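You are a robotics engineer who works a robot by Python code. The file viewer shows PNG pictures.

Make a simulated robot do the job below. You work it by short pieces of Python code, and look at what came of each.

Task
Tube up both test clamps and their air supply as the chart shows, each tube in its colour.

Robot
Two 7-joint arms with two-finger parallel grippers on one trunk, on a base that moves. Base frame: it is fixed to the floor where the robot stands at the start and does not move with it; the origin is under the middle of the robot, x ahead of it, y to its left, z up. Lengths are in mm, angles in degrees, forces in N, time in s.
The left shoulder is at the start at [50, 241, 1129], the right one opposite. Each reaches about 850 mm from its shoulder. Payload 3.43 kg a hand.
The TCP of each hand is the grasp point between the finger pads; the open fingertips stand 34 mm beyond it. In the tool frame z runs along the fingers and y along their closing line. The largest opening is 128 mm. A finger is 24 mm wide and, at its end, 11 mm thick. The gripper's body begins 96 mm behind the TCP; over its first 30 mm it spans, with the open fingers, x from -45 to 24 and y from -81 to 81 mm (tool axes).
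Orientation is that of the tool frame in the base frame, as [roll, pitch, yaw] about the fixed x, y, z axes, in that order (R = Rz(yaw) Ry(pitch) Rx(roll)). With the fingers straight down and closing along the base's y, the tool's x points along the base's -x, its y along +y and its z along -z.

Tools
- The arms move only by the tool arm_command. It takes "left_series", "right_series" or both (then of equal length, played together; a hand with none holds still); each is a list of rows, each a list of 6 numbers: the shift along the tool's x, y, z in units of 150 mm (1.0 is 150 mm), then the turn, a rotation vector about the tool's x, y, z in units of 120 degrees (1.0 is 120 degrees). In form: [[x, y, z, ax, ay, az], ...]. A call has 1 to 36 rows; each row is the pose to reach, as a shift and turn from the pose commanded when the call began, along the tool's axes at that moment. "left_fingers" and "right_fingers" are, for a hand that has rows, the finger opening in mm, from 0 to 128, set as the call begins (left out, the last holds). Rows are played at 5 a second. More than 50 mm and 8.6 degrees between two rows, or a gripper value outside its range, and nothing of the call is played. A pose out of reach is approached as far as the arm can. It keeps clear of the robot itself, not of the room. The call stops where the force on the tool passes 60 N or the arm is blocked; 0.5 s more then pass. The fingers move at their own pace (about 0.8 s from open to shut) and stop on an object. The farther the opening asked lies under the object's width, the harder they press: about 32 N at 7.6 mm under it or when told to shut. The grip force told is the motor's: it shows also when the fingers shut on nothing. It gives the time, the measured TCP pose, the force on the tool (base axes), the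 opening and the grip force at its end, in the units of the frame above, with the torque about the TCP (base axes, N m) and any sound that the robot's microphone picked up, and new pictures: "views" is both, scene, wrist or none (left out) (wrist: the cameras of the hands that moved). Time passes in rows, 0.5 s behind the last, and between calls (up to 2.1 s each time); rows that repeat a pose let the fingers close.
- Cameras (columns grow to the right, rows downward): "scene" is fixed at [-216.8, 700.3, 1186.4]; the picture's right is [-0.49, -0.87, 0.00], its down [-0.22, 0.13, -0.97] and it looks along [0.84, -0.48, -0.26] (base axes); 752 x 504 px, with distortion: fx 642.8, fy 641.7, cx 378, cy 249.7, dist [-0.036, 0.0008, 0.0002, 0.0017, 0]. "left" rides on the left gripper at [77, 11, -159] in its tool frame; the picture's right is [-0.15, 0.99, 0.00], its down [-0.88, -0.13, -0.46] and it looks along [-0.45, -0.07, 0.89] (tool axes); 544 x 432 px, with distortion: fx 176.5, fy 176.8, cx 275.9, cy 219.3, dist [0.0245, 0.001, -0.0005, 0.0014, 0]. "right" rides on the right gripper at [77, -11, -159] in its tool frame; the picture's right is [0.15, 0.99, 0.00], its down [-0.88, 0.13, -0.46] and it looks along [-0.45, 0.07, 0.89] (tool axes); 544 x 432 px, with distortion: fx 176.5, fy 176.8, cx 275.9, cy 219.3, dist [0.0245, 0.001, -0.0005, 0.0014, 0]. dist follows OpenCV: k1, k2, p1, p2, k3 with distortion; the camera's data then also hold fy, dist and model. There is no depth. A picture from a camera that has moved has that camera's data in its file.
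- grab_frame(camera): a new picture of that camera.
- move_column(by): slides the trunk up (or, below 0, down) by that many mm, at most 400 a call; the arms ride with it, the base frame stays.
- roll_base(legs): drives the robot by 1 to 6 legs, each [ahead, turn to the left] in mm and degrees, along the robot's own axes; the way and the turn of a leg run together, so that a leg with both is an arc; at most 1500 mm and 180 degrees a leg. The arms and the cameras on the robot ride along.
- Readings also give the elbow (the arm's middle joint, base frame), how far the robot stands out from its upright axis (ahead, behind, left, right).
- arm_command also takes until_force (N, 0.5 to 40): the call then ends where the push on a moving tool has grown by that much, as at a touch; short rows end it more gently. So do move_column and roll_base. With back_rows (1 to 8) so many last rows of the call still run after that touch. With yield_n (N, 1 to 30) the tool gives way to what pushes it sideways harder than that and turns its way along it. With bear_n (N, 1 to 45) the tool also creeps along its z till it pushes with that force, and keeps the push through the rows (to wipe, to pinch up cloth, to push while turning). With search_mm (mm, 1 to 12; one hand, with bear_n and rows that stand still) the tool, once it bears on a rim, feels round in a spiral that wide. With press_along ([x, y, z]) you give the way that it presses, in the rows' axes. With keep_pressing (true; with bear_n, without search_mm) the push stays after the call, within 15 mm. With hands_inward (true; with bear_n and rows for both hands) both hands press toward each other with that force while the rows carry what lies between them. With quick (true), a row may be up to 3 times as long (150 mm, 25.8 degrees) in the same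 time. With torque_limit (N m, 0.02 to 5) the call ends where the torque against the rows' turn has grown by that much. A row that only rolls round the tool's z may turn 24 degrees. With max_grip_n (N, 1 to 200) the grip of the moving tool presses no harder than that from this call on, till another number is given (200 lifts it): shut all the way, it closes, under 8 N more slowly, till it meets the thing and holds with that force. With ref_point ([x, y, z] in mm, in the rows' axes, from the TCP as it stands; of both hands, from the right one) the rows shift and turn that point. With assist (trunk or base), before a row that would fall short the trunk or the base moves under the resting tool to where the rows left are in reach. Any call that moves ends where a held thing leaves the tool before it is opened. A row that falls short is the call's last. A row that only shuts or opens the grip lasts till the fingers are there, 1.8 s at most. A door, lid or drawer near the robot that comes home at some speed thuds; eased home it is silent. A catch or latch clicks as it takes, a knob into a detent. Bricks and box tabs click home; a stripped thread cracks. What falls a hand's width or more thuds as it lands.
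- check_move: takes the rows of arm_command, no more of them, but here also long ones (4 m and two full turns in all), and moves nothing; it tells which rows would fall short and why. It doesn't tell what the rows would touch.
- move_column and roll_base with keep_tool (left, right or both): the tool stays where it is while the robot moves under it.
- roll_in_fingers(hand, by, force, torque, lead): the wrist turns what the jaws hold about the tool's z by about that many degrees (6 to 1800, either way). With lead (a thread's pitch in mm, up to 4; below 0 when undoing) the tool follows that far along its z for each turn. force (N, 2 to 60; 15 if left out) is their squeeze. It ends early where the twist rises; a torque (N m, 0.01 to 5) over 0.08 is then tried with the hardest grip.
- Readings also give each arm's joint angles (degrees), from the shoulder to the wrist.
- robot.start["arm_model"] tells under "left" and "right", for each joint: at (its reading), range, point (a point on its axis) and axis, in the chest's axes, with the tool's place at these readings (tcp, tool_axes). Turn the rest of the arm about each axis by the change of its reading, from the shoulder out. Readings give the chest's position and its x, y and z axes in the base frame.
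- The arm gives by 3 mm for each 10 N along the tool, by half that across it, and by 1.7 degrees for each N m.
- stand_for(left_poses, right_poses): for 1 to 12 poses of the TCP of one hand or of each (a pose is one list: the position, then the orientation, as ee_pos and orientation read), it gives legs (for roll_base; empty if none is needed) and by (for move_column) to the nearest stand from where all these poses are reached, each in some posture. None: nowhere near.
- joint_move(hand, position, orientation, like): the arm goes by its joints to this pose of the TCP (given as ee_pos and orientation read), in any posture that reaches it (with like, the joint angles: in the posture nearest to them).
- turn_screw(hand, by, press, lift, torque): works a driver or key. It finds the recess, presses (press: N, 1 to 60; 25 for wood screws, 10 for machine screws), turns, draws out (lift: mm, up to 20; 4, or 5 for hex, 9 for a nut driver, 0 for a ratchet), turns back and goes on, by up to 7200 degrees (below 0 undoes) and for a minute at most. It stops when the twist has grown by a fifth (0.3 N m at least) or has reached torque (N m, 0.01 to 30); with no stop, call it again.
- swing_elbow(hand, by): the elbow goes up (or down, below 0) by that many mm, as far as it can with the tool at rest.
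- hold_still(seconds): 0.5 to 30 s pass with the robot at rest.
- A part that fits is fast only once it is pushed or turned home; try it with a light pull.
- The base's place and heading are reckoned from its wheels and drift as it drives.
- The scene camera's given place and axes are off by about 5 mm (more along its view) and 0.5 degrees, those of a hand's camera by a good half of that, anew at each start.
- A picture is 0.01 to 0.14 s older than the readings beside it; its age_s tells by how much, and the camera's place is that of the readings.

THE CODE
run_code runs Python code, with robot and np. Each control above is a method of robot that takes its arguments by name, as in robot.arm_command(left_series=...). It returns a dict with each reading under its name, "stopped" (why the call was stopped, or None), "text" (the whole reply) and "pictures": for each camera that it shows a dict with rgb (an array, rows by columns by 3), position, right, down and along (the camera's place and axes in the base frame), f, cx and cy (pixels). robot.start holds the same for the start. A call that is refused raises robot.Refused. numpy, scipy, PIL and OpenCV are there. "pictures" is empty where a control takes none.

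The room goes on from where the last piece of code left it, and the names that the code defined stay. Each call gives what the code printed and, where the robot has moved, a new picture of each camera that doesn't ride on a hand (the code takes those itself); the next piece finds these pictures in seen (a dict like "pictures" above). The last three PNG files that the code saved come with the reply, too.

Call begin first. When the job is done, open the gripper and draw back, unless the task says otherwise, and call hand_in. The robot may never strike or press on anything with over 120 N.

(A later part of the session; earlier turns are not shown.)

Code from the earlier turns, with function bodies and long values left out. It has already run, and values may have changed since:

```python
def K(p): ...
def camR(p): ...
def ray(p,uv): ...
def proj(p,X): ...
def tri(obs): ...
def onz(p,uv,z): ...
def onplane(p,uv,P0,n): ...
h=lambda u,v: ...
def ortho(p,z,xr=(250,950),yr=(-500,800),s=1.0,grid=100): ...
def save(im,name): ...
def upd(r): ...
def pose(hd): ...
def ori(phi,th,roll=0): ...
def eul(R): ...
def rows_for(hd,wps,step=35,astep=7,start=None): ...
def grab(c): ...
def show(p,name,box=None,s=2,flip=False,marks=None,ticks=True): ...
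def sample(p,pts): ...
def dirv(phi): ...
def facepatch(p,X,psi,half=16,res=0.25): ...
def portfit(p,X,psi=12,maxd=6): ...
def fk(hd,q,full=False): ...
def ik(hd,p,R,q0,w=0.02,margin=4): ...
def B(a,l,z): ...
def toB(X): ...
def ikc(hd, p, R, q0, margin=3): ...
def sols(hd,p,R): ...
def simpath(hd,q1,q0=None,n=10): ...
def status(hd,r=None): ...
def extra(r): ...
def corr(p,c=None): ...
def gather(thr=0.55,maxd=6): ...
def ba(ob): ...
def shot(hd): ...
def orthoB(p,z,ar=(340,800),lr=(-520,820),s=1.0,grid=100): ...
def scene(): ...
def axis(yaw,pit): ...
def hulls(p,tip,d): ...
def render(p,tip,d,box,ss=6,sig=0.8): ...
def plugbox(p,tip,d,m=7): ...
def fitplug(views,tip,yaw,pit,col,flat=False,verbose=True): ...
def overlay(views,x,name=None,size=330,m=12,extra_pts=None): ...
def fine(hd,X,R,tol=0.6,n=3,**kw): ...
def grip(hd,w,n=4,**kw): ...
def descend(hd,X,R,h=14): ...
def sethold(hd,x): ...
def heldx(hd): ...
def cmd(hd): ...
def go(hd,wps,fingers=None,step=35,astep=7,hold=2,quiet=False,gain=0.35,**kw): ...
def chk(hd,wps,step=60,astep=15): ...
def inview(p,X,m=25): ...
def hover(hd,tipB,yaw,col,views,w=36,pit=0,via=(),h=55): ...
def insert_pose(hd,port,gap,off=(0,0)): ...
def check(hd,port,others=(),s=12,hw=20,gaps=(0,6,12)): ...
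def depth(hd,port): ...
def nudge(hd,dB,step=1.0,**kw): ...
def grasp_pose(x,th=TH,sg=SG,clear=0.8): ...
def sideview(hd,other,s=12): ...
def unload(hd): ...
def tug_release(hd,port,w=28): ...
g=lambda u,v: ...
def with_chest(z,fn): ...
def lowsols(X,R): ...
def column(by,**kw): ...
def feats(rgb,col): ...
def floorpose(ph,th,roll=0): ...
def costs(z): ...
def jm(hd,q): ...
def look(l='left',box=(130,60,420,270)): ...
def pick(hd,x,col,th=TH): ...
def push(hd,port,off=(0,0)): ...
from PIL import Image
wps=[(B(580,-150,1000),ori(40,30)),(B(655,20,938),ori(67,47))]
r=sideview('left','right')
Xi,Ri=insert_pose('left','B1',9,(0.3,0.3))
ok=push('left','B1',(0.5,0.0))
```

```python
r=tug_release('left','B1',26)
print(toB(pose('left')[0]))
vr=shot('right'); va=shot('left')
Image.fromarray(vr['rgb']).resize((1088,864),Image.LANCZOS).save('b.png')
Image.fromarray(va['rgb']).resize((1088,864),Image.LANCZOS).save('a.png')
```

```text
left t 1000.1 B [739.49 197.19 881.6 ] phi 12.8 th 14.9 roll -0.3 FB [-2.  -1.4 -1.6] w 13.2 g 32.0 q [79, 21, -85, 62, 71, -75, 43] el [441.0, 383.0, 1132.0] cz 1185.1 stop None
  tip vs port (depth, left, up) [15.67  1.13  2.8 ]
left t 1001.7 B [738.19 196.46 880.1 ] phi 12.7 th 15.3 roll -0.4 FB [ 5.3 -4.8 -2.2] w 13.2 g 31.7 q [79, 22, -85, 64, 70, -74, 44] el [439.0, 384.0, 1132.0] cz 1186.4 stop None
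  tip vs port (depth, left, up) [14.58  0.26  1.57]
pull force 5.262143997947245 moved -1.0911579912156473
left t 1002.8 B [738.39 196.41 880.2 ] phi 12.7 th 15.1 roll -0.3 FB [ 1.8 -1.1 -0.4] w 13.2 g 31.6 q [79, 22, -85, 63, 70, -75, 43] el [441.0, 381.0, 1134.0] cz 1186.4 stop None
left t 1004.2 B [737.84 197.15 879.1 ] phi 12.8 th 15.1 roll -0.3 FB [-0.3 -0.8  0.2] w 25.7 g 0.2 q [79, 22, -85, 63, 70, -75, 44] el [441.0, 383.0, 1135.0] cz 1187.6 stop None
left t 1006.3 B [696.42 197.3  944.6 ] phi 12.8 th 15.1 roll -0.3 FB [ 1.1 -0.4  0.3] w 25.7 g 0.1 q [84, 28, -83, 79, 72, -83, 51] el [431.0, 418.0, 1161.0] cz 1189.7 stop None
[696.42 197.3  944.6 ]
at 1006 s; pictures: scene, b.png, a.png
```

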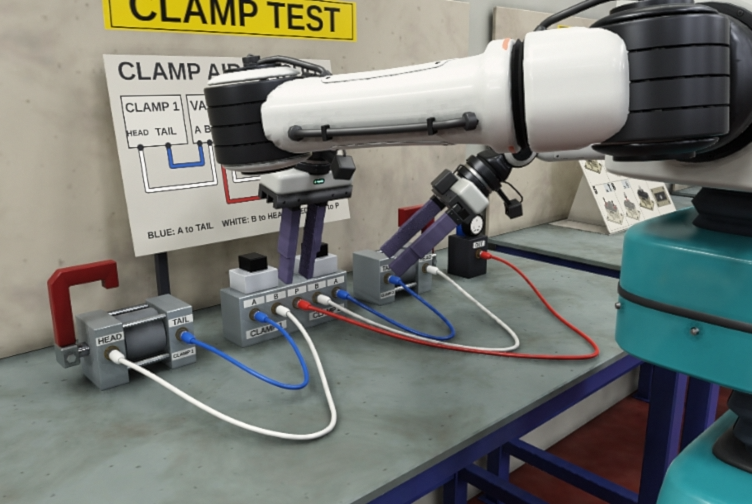

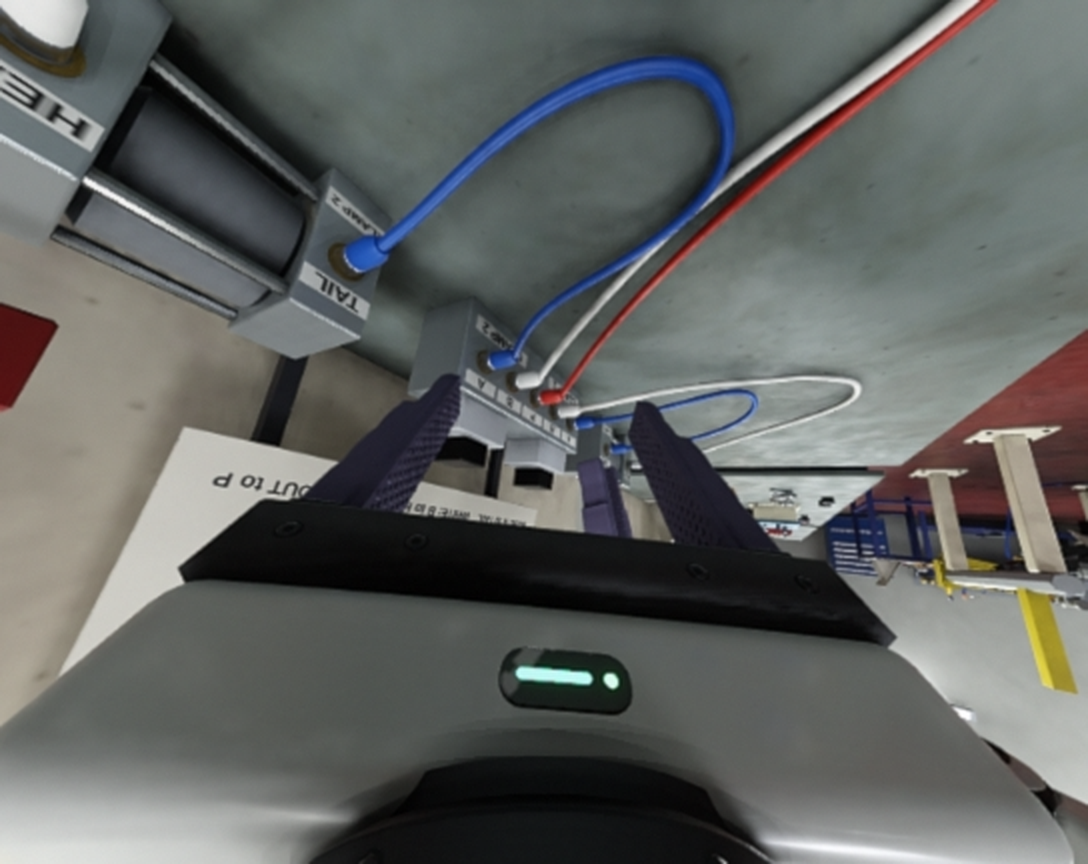

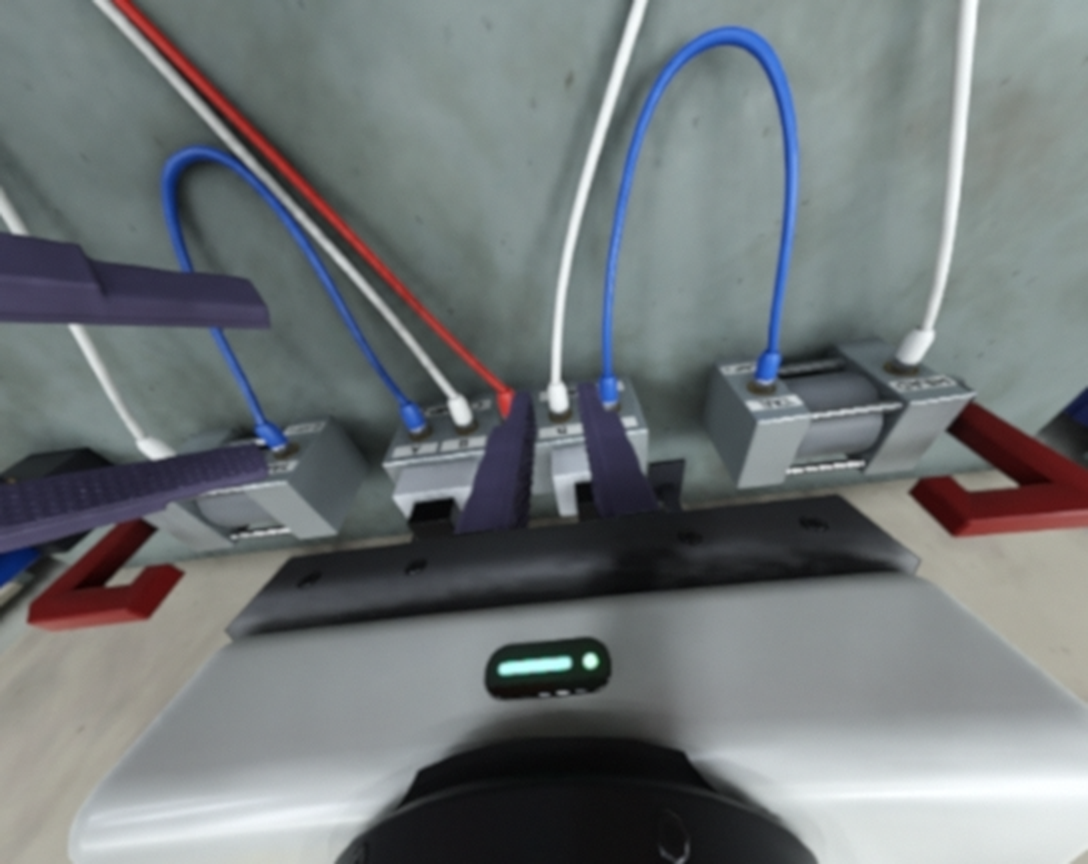

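```python
go('right',[(B(580,-150,1000),ori(40,30)),(B(560,-330,1020),ori(13,15))])
ims=[]
wps=[(B(700,196,1000),ori(13,10))]
go('left',wps,fingers=100)
tiles=[]
for hd,l in [('left',406),('left',156)]:
    wps=[(B(715,l,960),ori(13,5))]
    print(chk(hd,wps)['text'])
    go(hd,wps)
    v=shot(hd)
    tiles.append(orthoB(v,849,(690,800),(l-115,l+115),5.0,20))
go('left',[(B(560,400,1020),ori(13,15))])
for hd,l in [('right',-94),('right',-304)]:
    wps=[(B(690,l,990),ori(13,10)),(B(705,l,965),ori(13,8))]
    print(chk(hd,wps)['text'])
    go(hd,wps)
    v=shot(hd)
    tiles.append(orthoB(v,849,(690,800),(l-115,l+115),5.0,20))
    go(hd,[(B(670,l,1000),ori(13,12))],quiet=True)
tiles=[np.array(t) for t in tiles]
save(np.vstack(tiles[:2]),'a.png'); save(np.vstack(tiles[2:]),'b.png')
```

```text
right t 1009.3 B [ 558.57 -330.24 1020.4 ] phi 13.3 th 15.1 roll 0.1 FB [ 0.1 -1.  -0.1] w 100.0 g 0.1 q [84, 74, -72, 110, 84, -90, 35] el [249.0, -486.0, 1184.0] cz 1187.7 stop None
left t 1010.3 B [699.7  195.94 999.9 ] phi 13.0 th 9.8 roll 0.5 FB [ 0.1 -0.4 -0.5] w 99.8 g 0.0 q [89, 24, -80, 71, 79, -92, 46] el [439.0, 397.0, 1185.0] cz 1187.6 stop None
every row is in reach
every row is in reach
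left t 1012.2 B [715.19 405.98 960.7 ] phi 13.0 th 5.5 roll -0.0 FB [-0.2 -0.2 -0.4] w 99.8 g 0.0 q [84, 40, -76, 57, 79, -91, 16] el [398.0, 468.0, 1168.0] cz 1187.7 stop None
every row is in reach
every row is in reach
left t 1014.4 B [713.96 154.71 960.7 ] phi 13.1 th 5.0 roll -0.0 FB [-0.2  0.2  0.2] w 99.8 g 0.1 q [84, 12, -75, 55, 74, -94, 41] el [456.0, 334.0, 1163.0] cz 1187.7 stop None
left t 1016.8 B [ 560.16  396.96 1020.6 ] phi 12.9 th 15.1 roll 0.0 FB [ 0.3 -0.3 -0.4] w 99.8 g 0.0 q [76, 71, -63, 113, 81, -93, 40] el [269.0, 576.0, 1169.0] cz 1192.9 stop None
every row is in reach
every row is in reach
right t 1019.1 B [705.14 -95.23 964.3 ] phi 12.7 th 7.9 roll -0.2 FB [ 0.4  0.  -0.8] w 100.0 g 0.0 q [83, 20, -76, 65, 74, -92, 43] el [445.0, -285.0, 1166.0] cz 1191.6 stop None
every row is in reach
every row is in reach
right t 1022.2 B [ 705.07 -305.62  964.4 ] phi 13.2 th 8.0 roll -0.1 FB [-0.3  0.9 -0.8] w 100.0 g 0.1 q [84, 43, -78, 65, 80, -88, 20] el [385.0, -392.0, 1172.0] cz 1190.3 stop None
at 1023 s; pictures: scene, a.png, b.png
```

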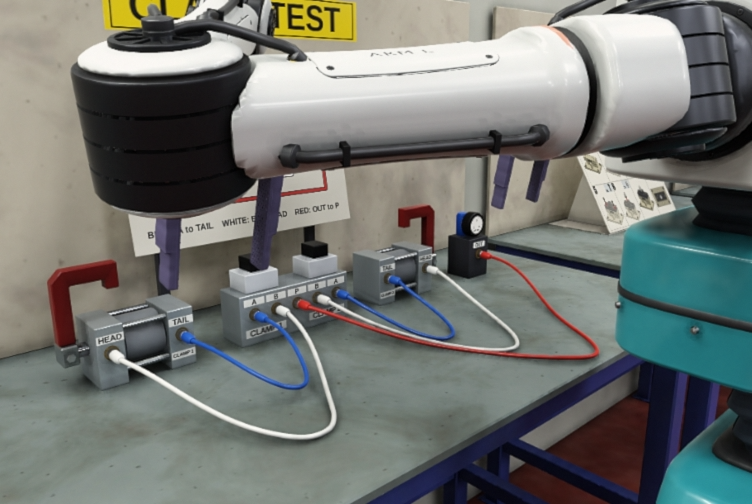

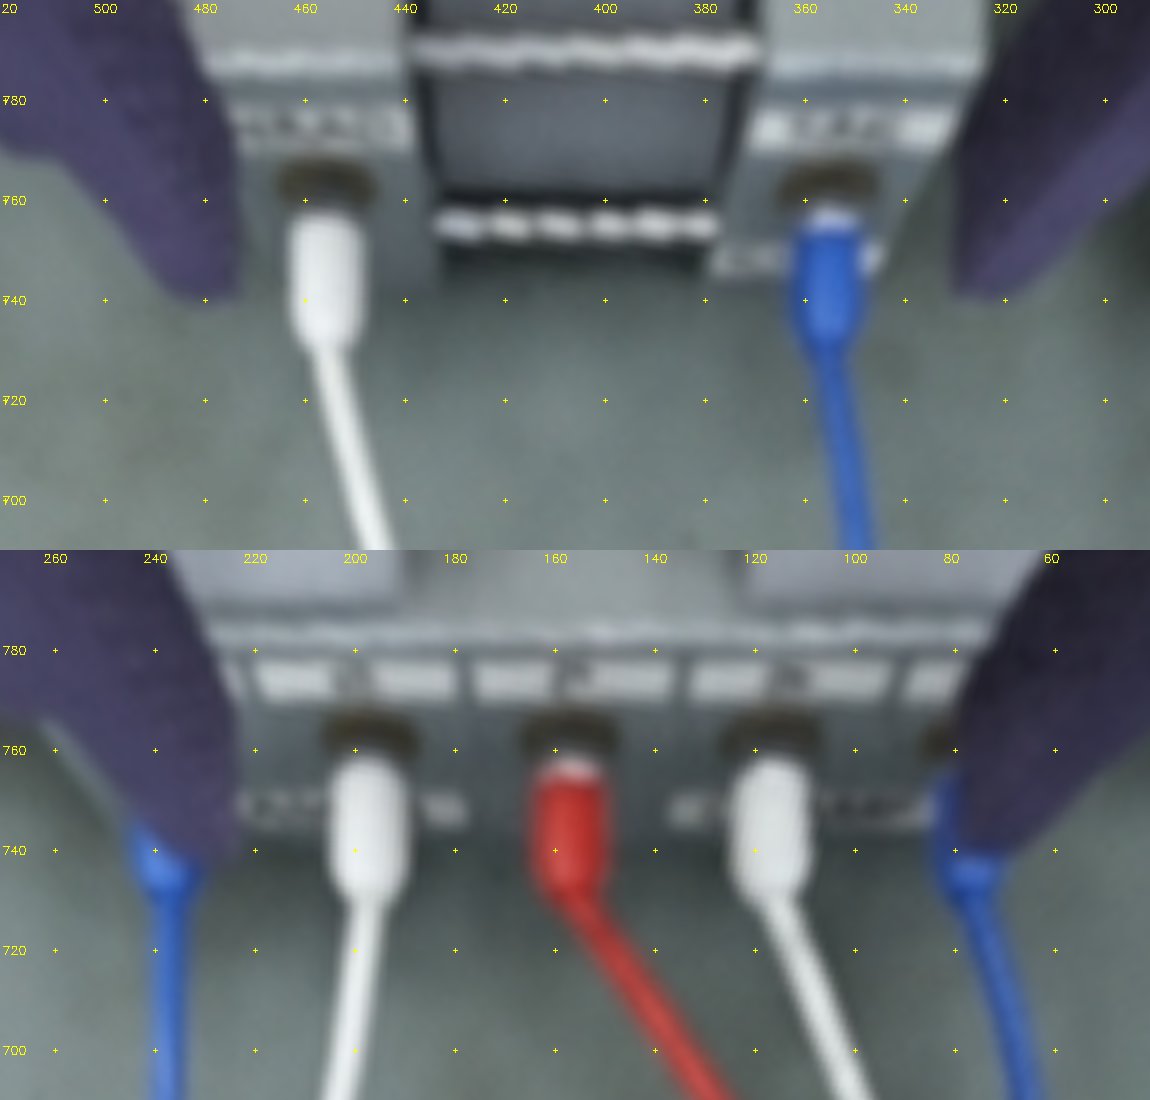

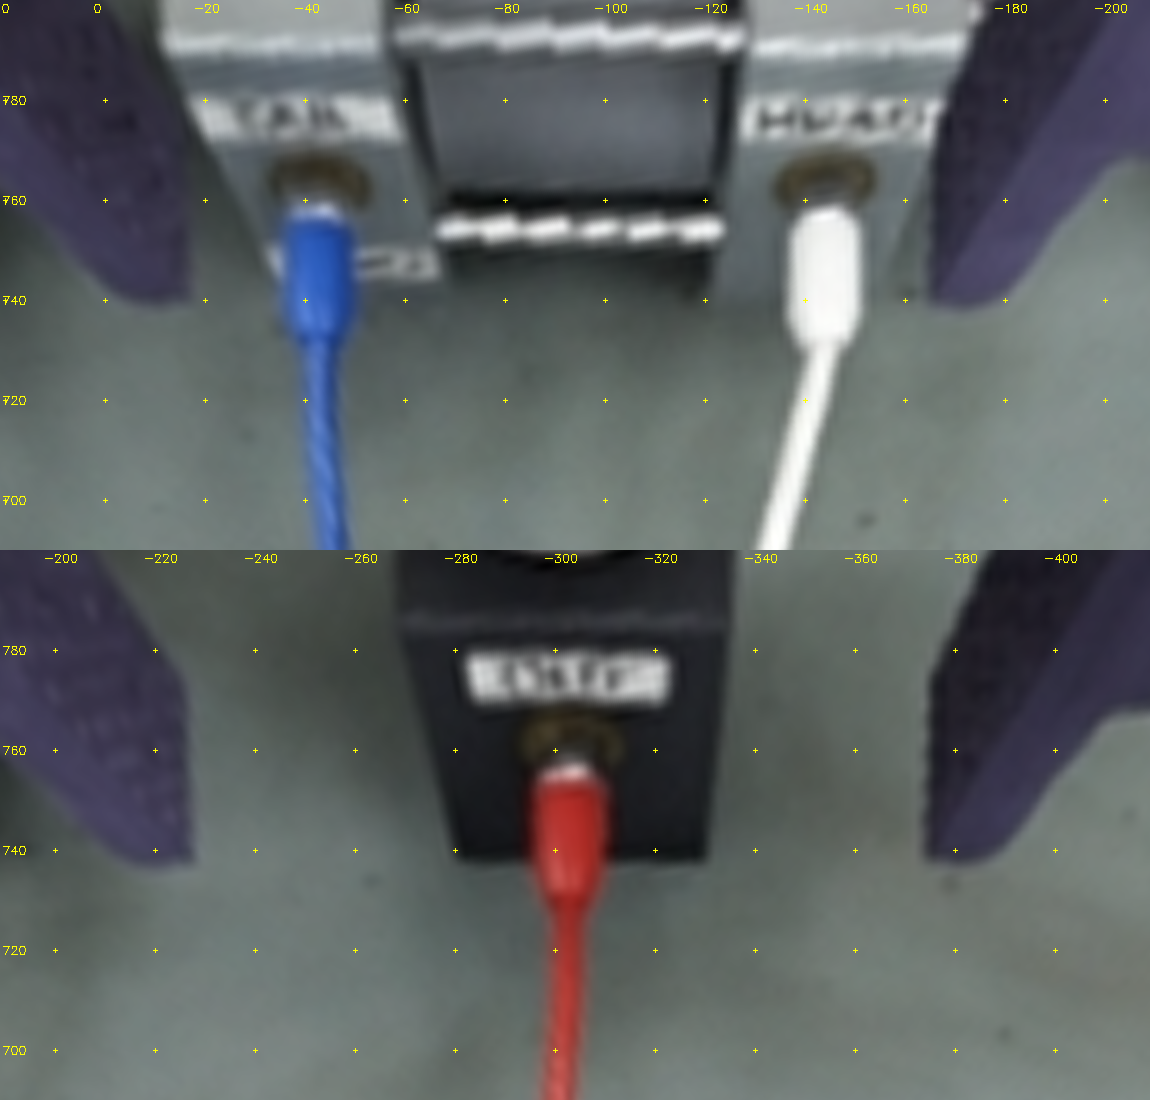

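```python
wr=[(B(560,-330,1030),ori(13,15)),(B(470,-330,1060),ori(13,15))]
print(chk('right',wr)['text'])
go('right',wr,fingers=100)
wl=[(B(520,300,1070),ori(13,15))]
print(chk('left',wl)['text'])
go('left',wl,fingers=100)
robot.hold_still(seconds=3)
SC=scene()
s0=robot.start['pictures']['scene']['rgb']
Image.fromarray(np.vstack([s0,SC['rgb']])).resize((1128,1512),Image.LANCZOS).save('a.png')
Image.fromarray(SC['rgb'][170:470,30:630]).resize((1500,750),Image.LANCZOS).save('b.png')
```

```text
every row is in reach
every row is in reach
right t 1025.2 B [ 469.94 -329.33 1062.2 ] phi 13.1 th 15.0 roll 0.2 FB [ 0.4 -0.6  0.6] w 100.0 g 0.1 q [86, 87, -64, 126, 93, -96, 39] el [182.0, -503.0, 1199.0] cz 1190.3 stop None
every row is in reach
every row is in reach
left t 1027.1 B [ 519.86  302.07 1069.4 ] phi 12.9 th 15.0 roll 0.0 FB [-0.3 -0.5 -0.5] w 99.8 g 0.0 q [85, 60, -62, 123, 87, -104, 61] el [324.0, 544.0, 1186.0] cz 1193.4 stop None
at 1030 s; pictures: scene, a.png, b.png
```

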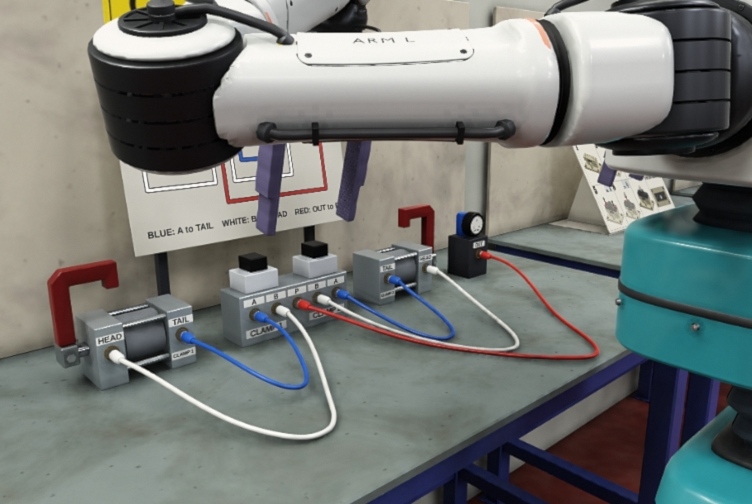

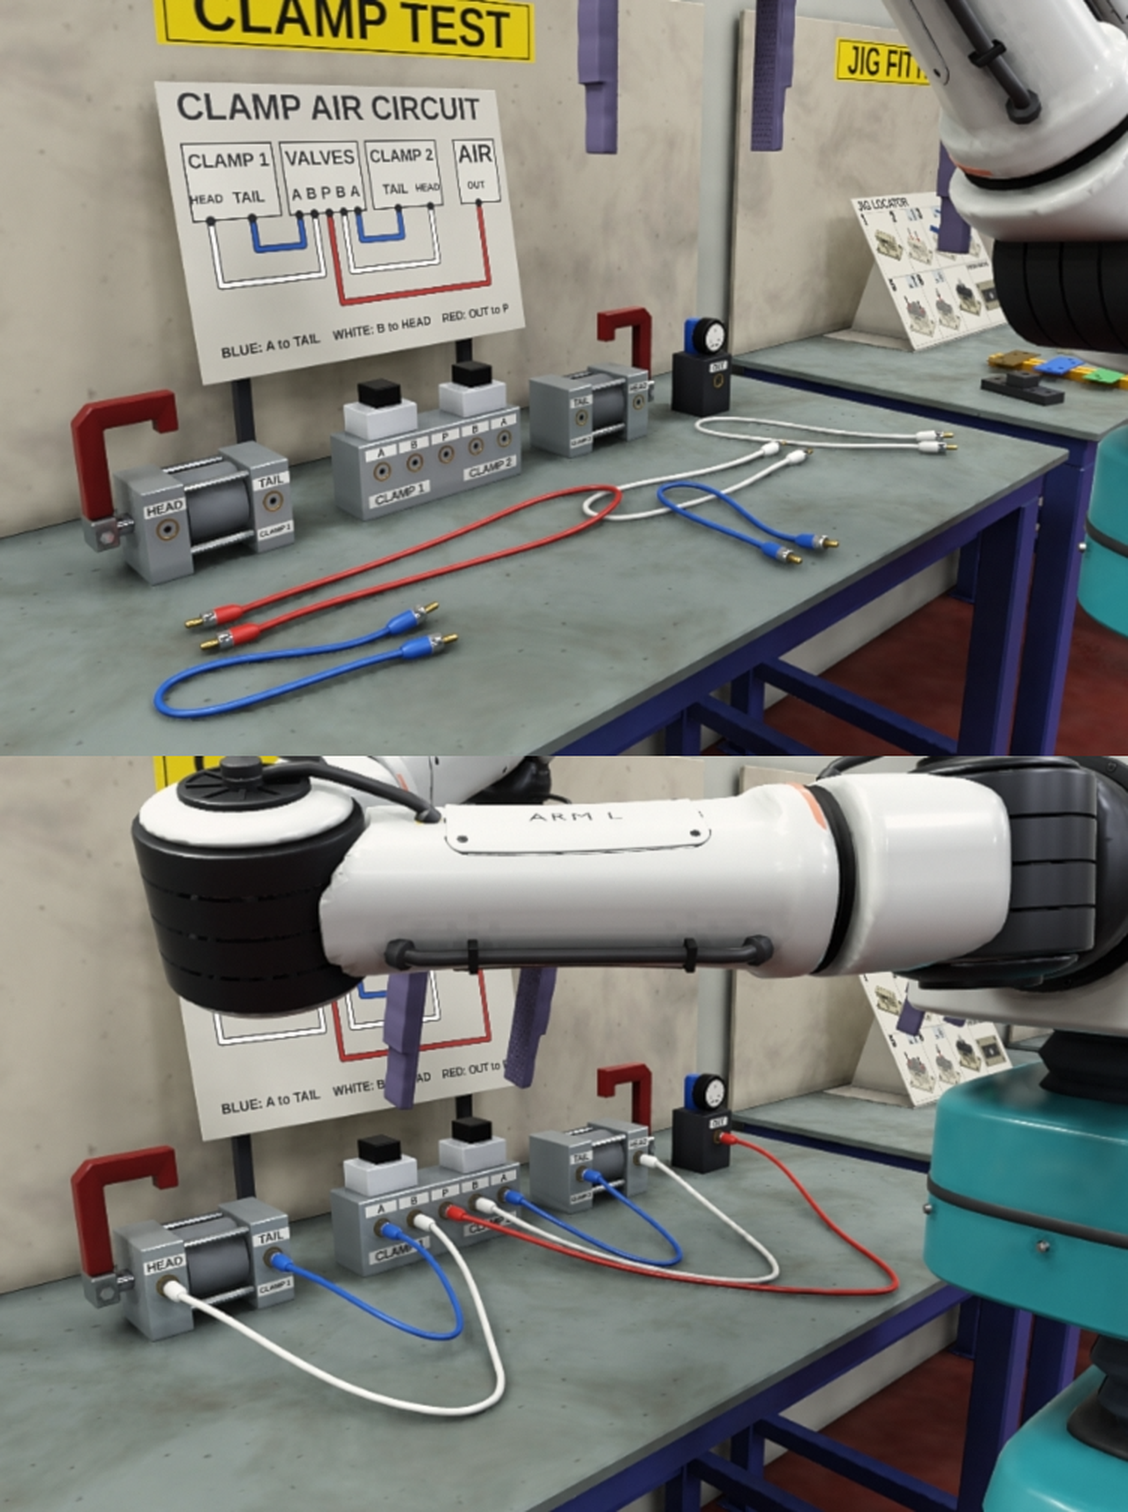

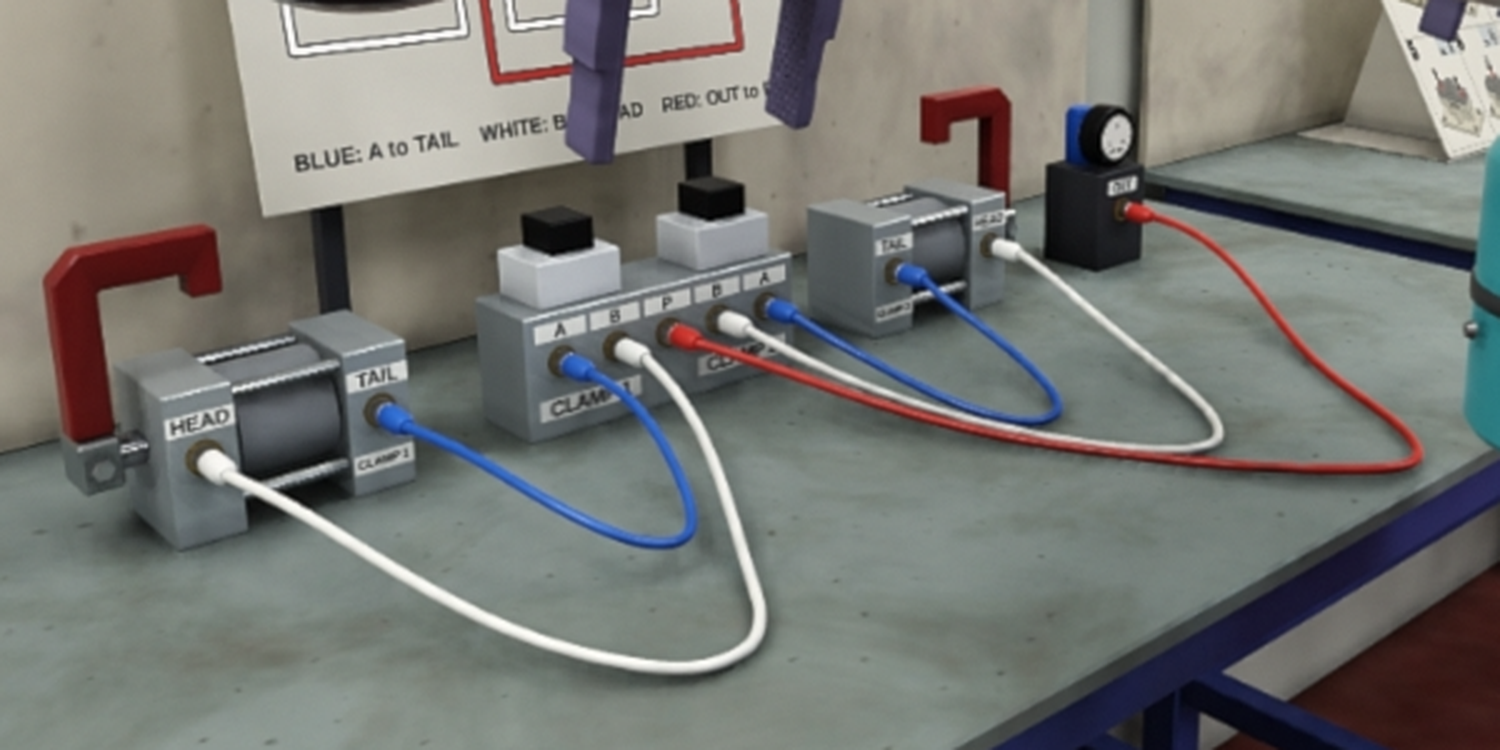

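Request:
hand_in()

```text
Handed in.
```

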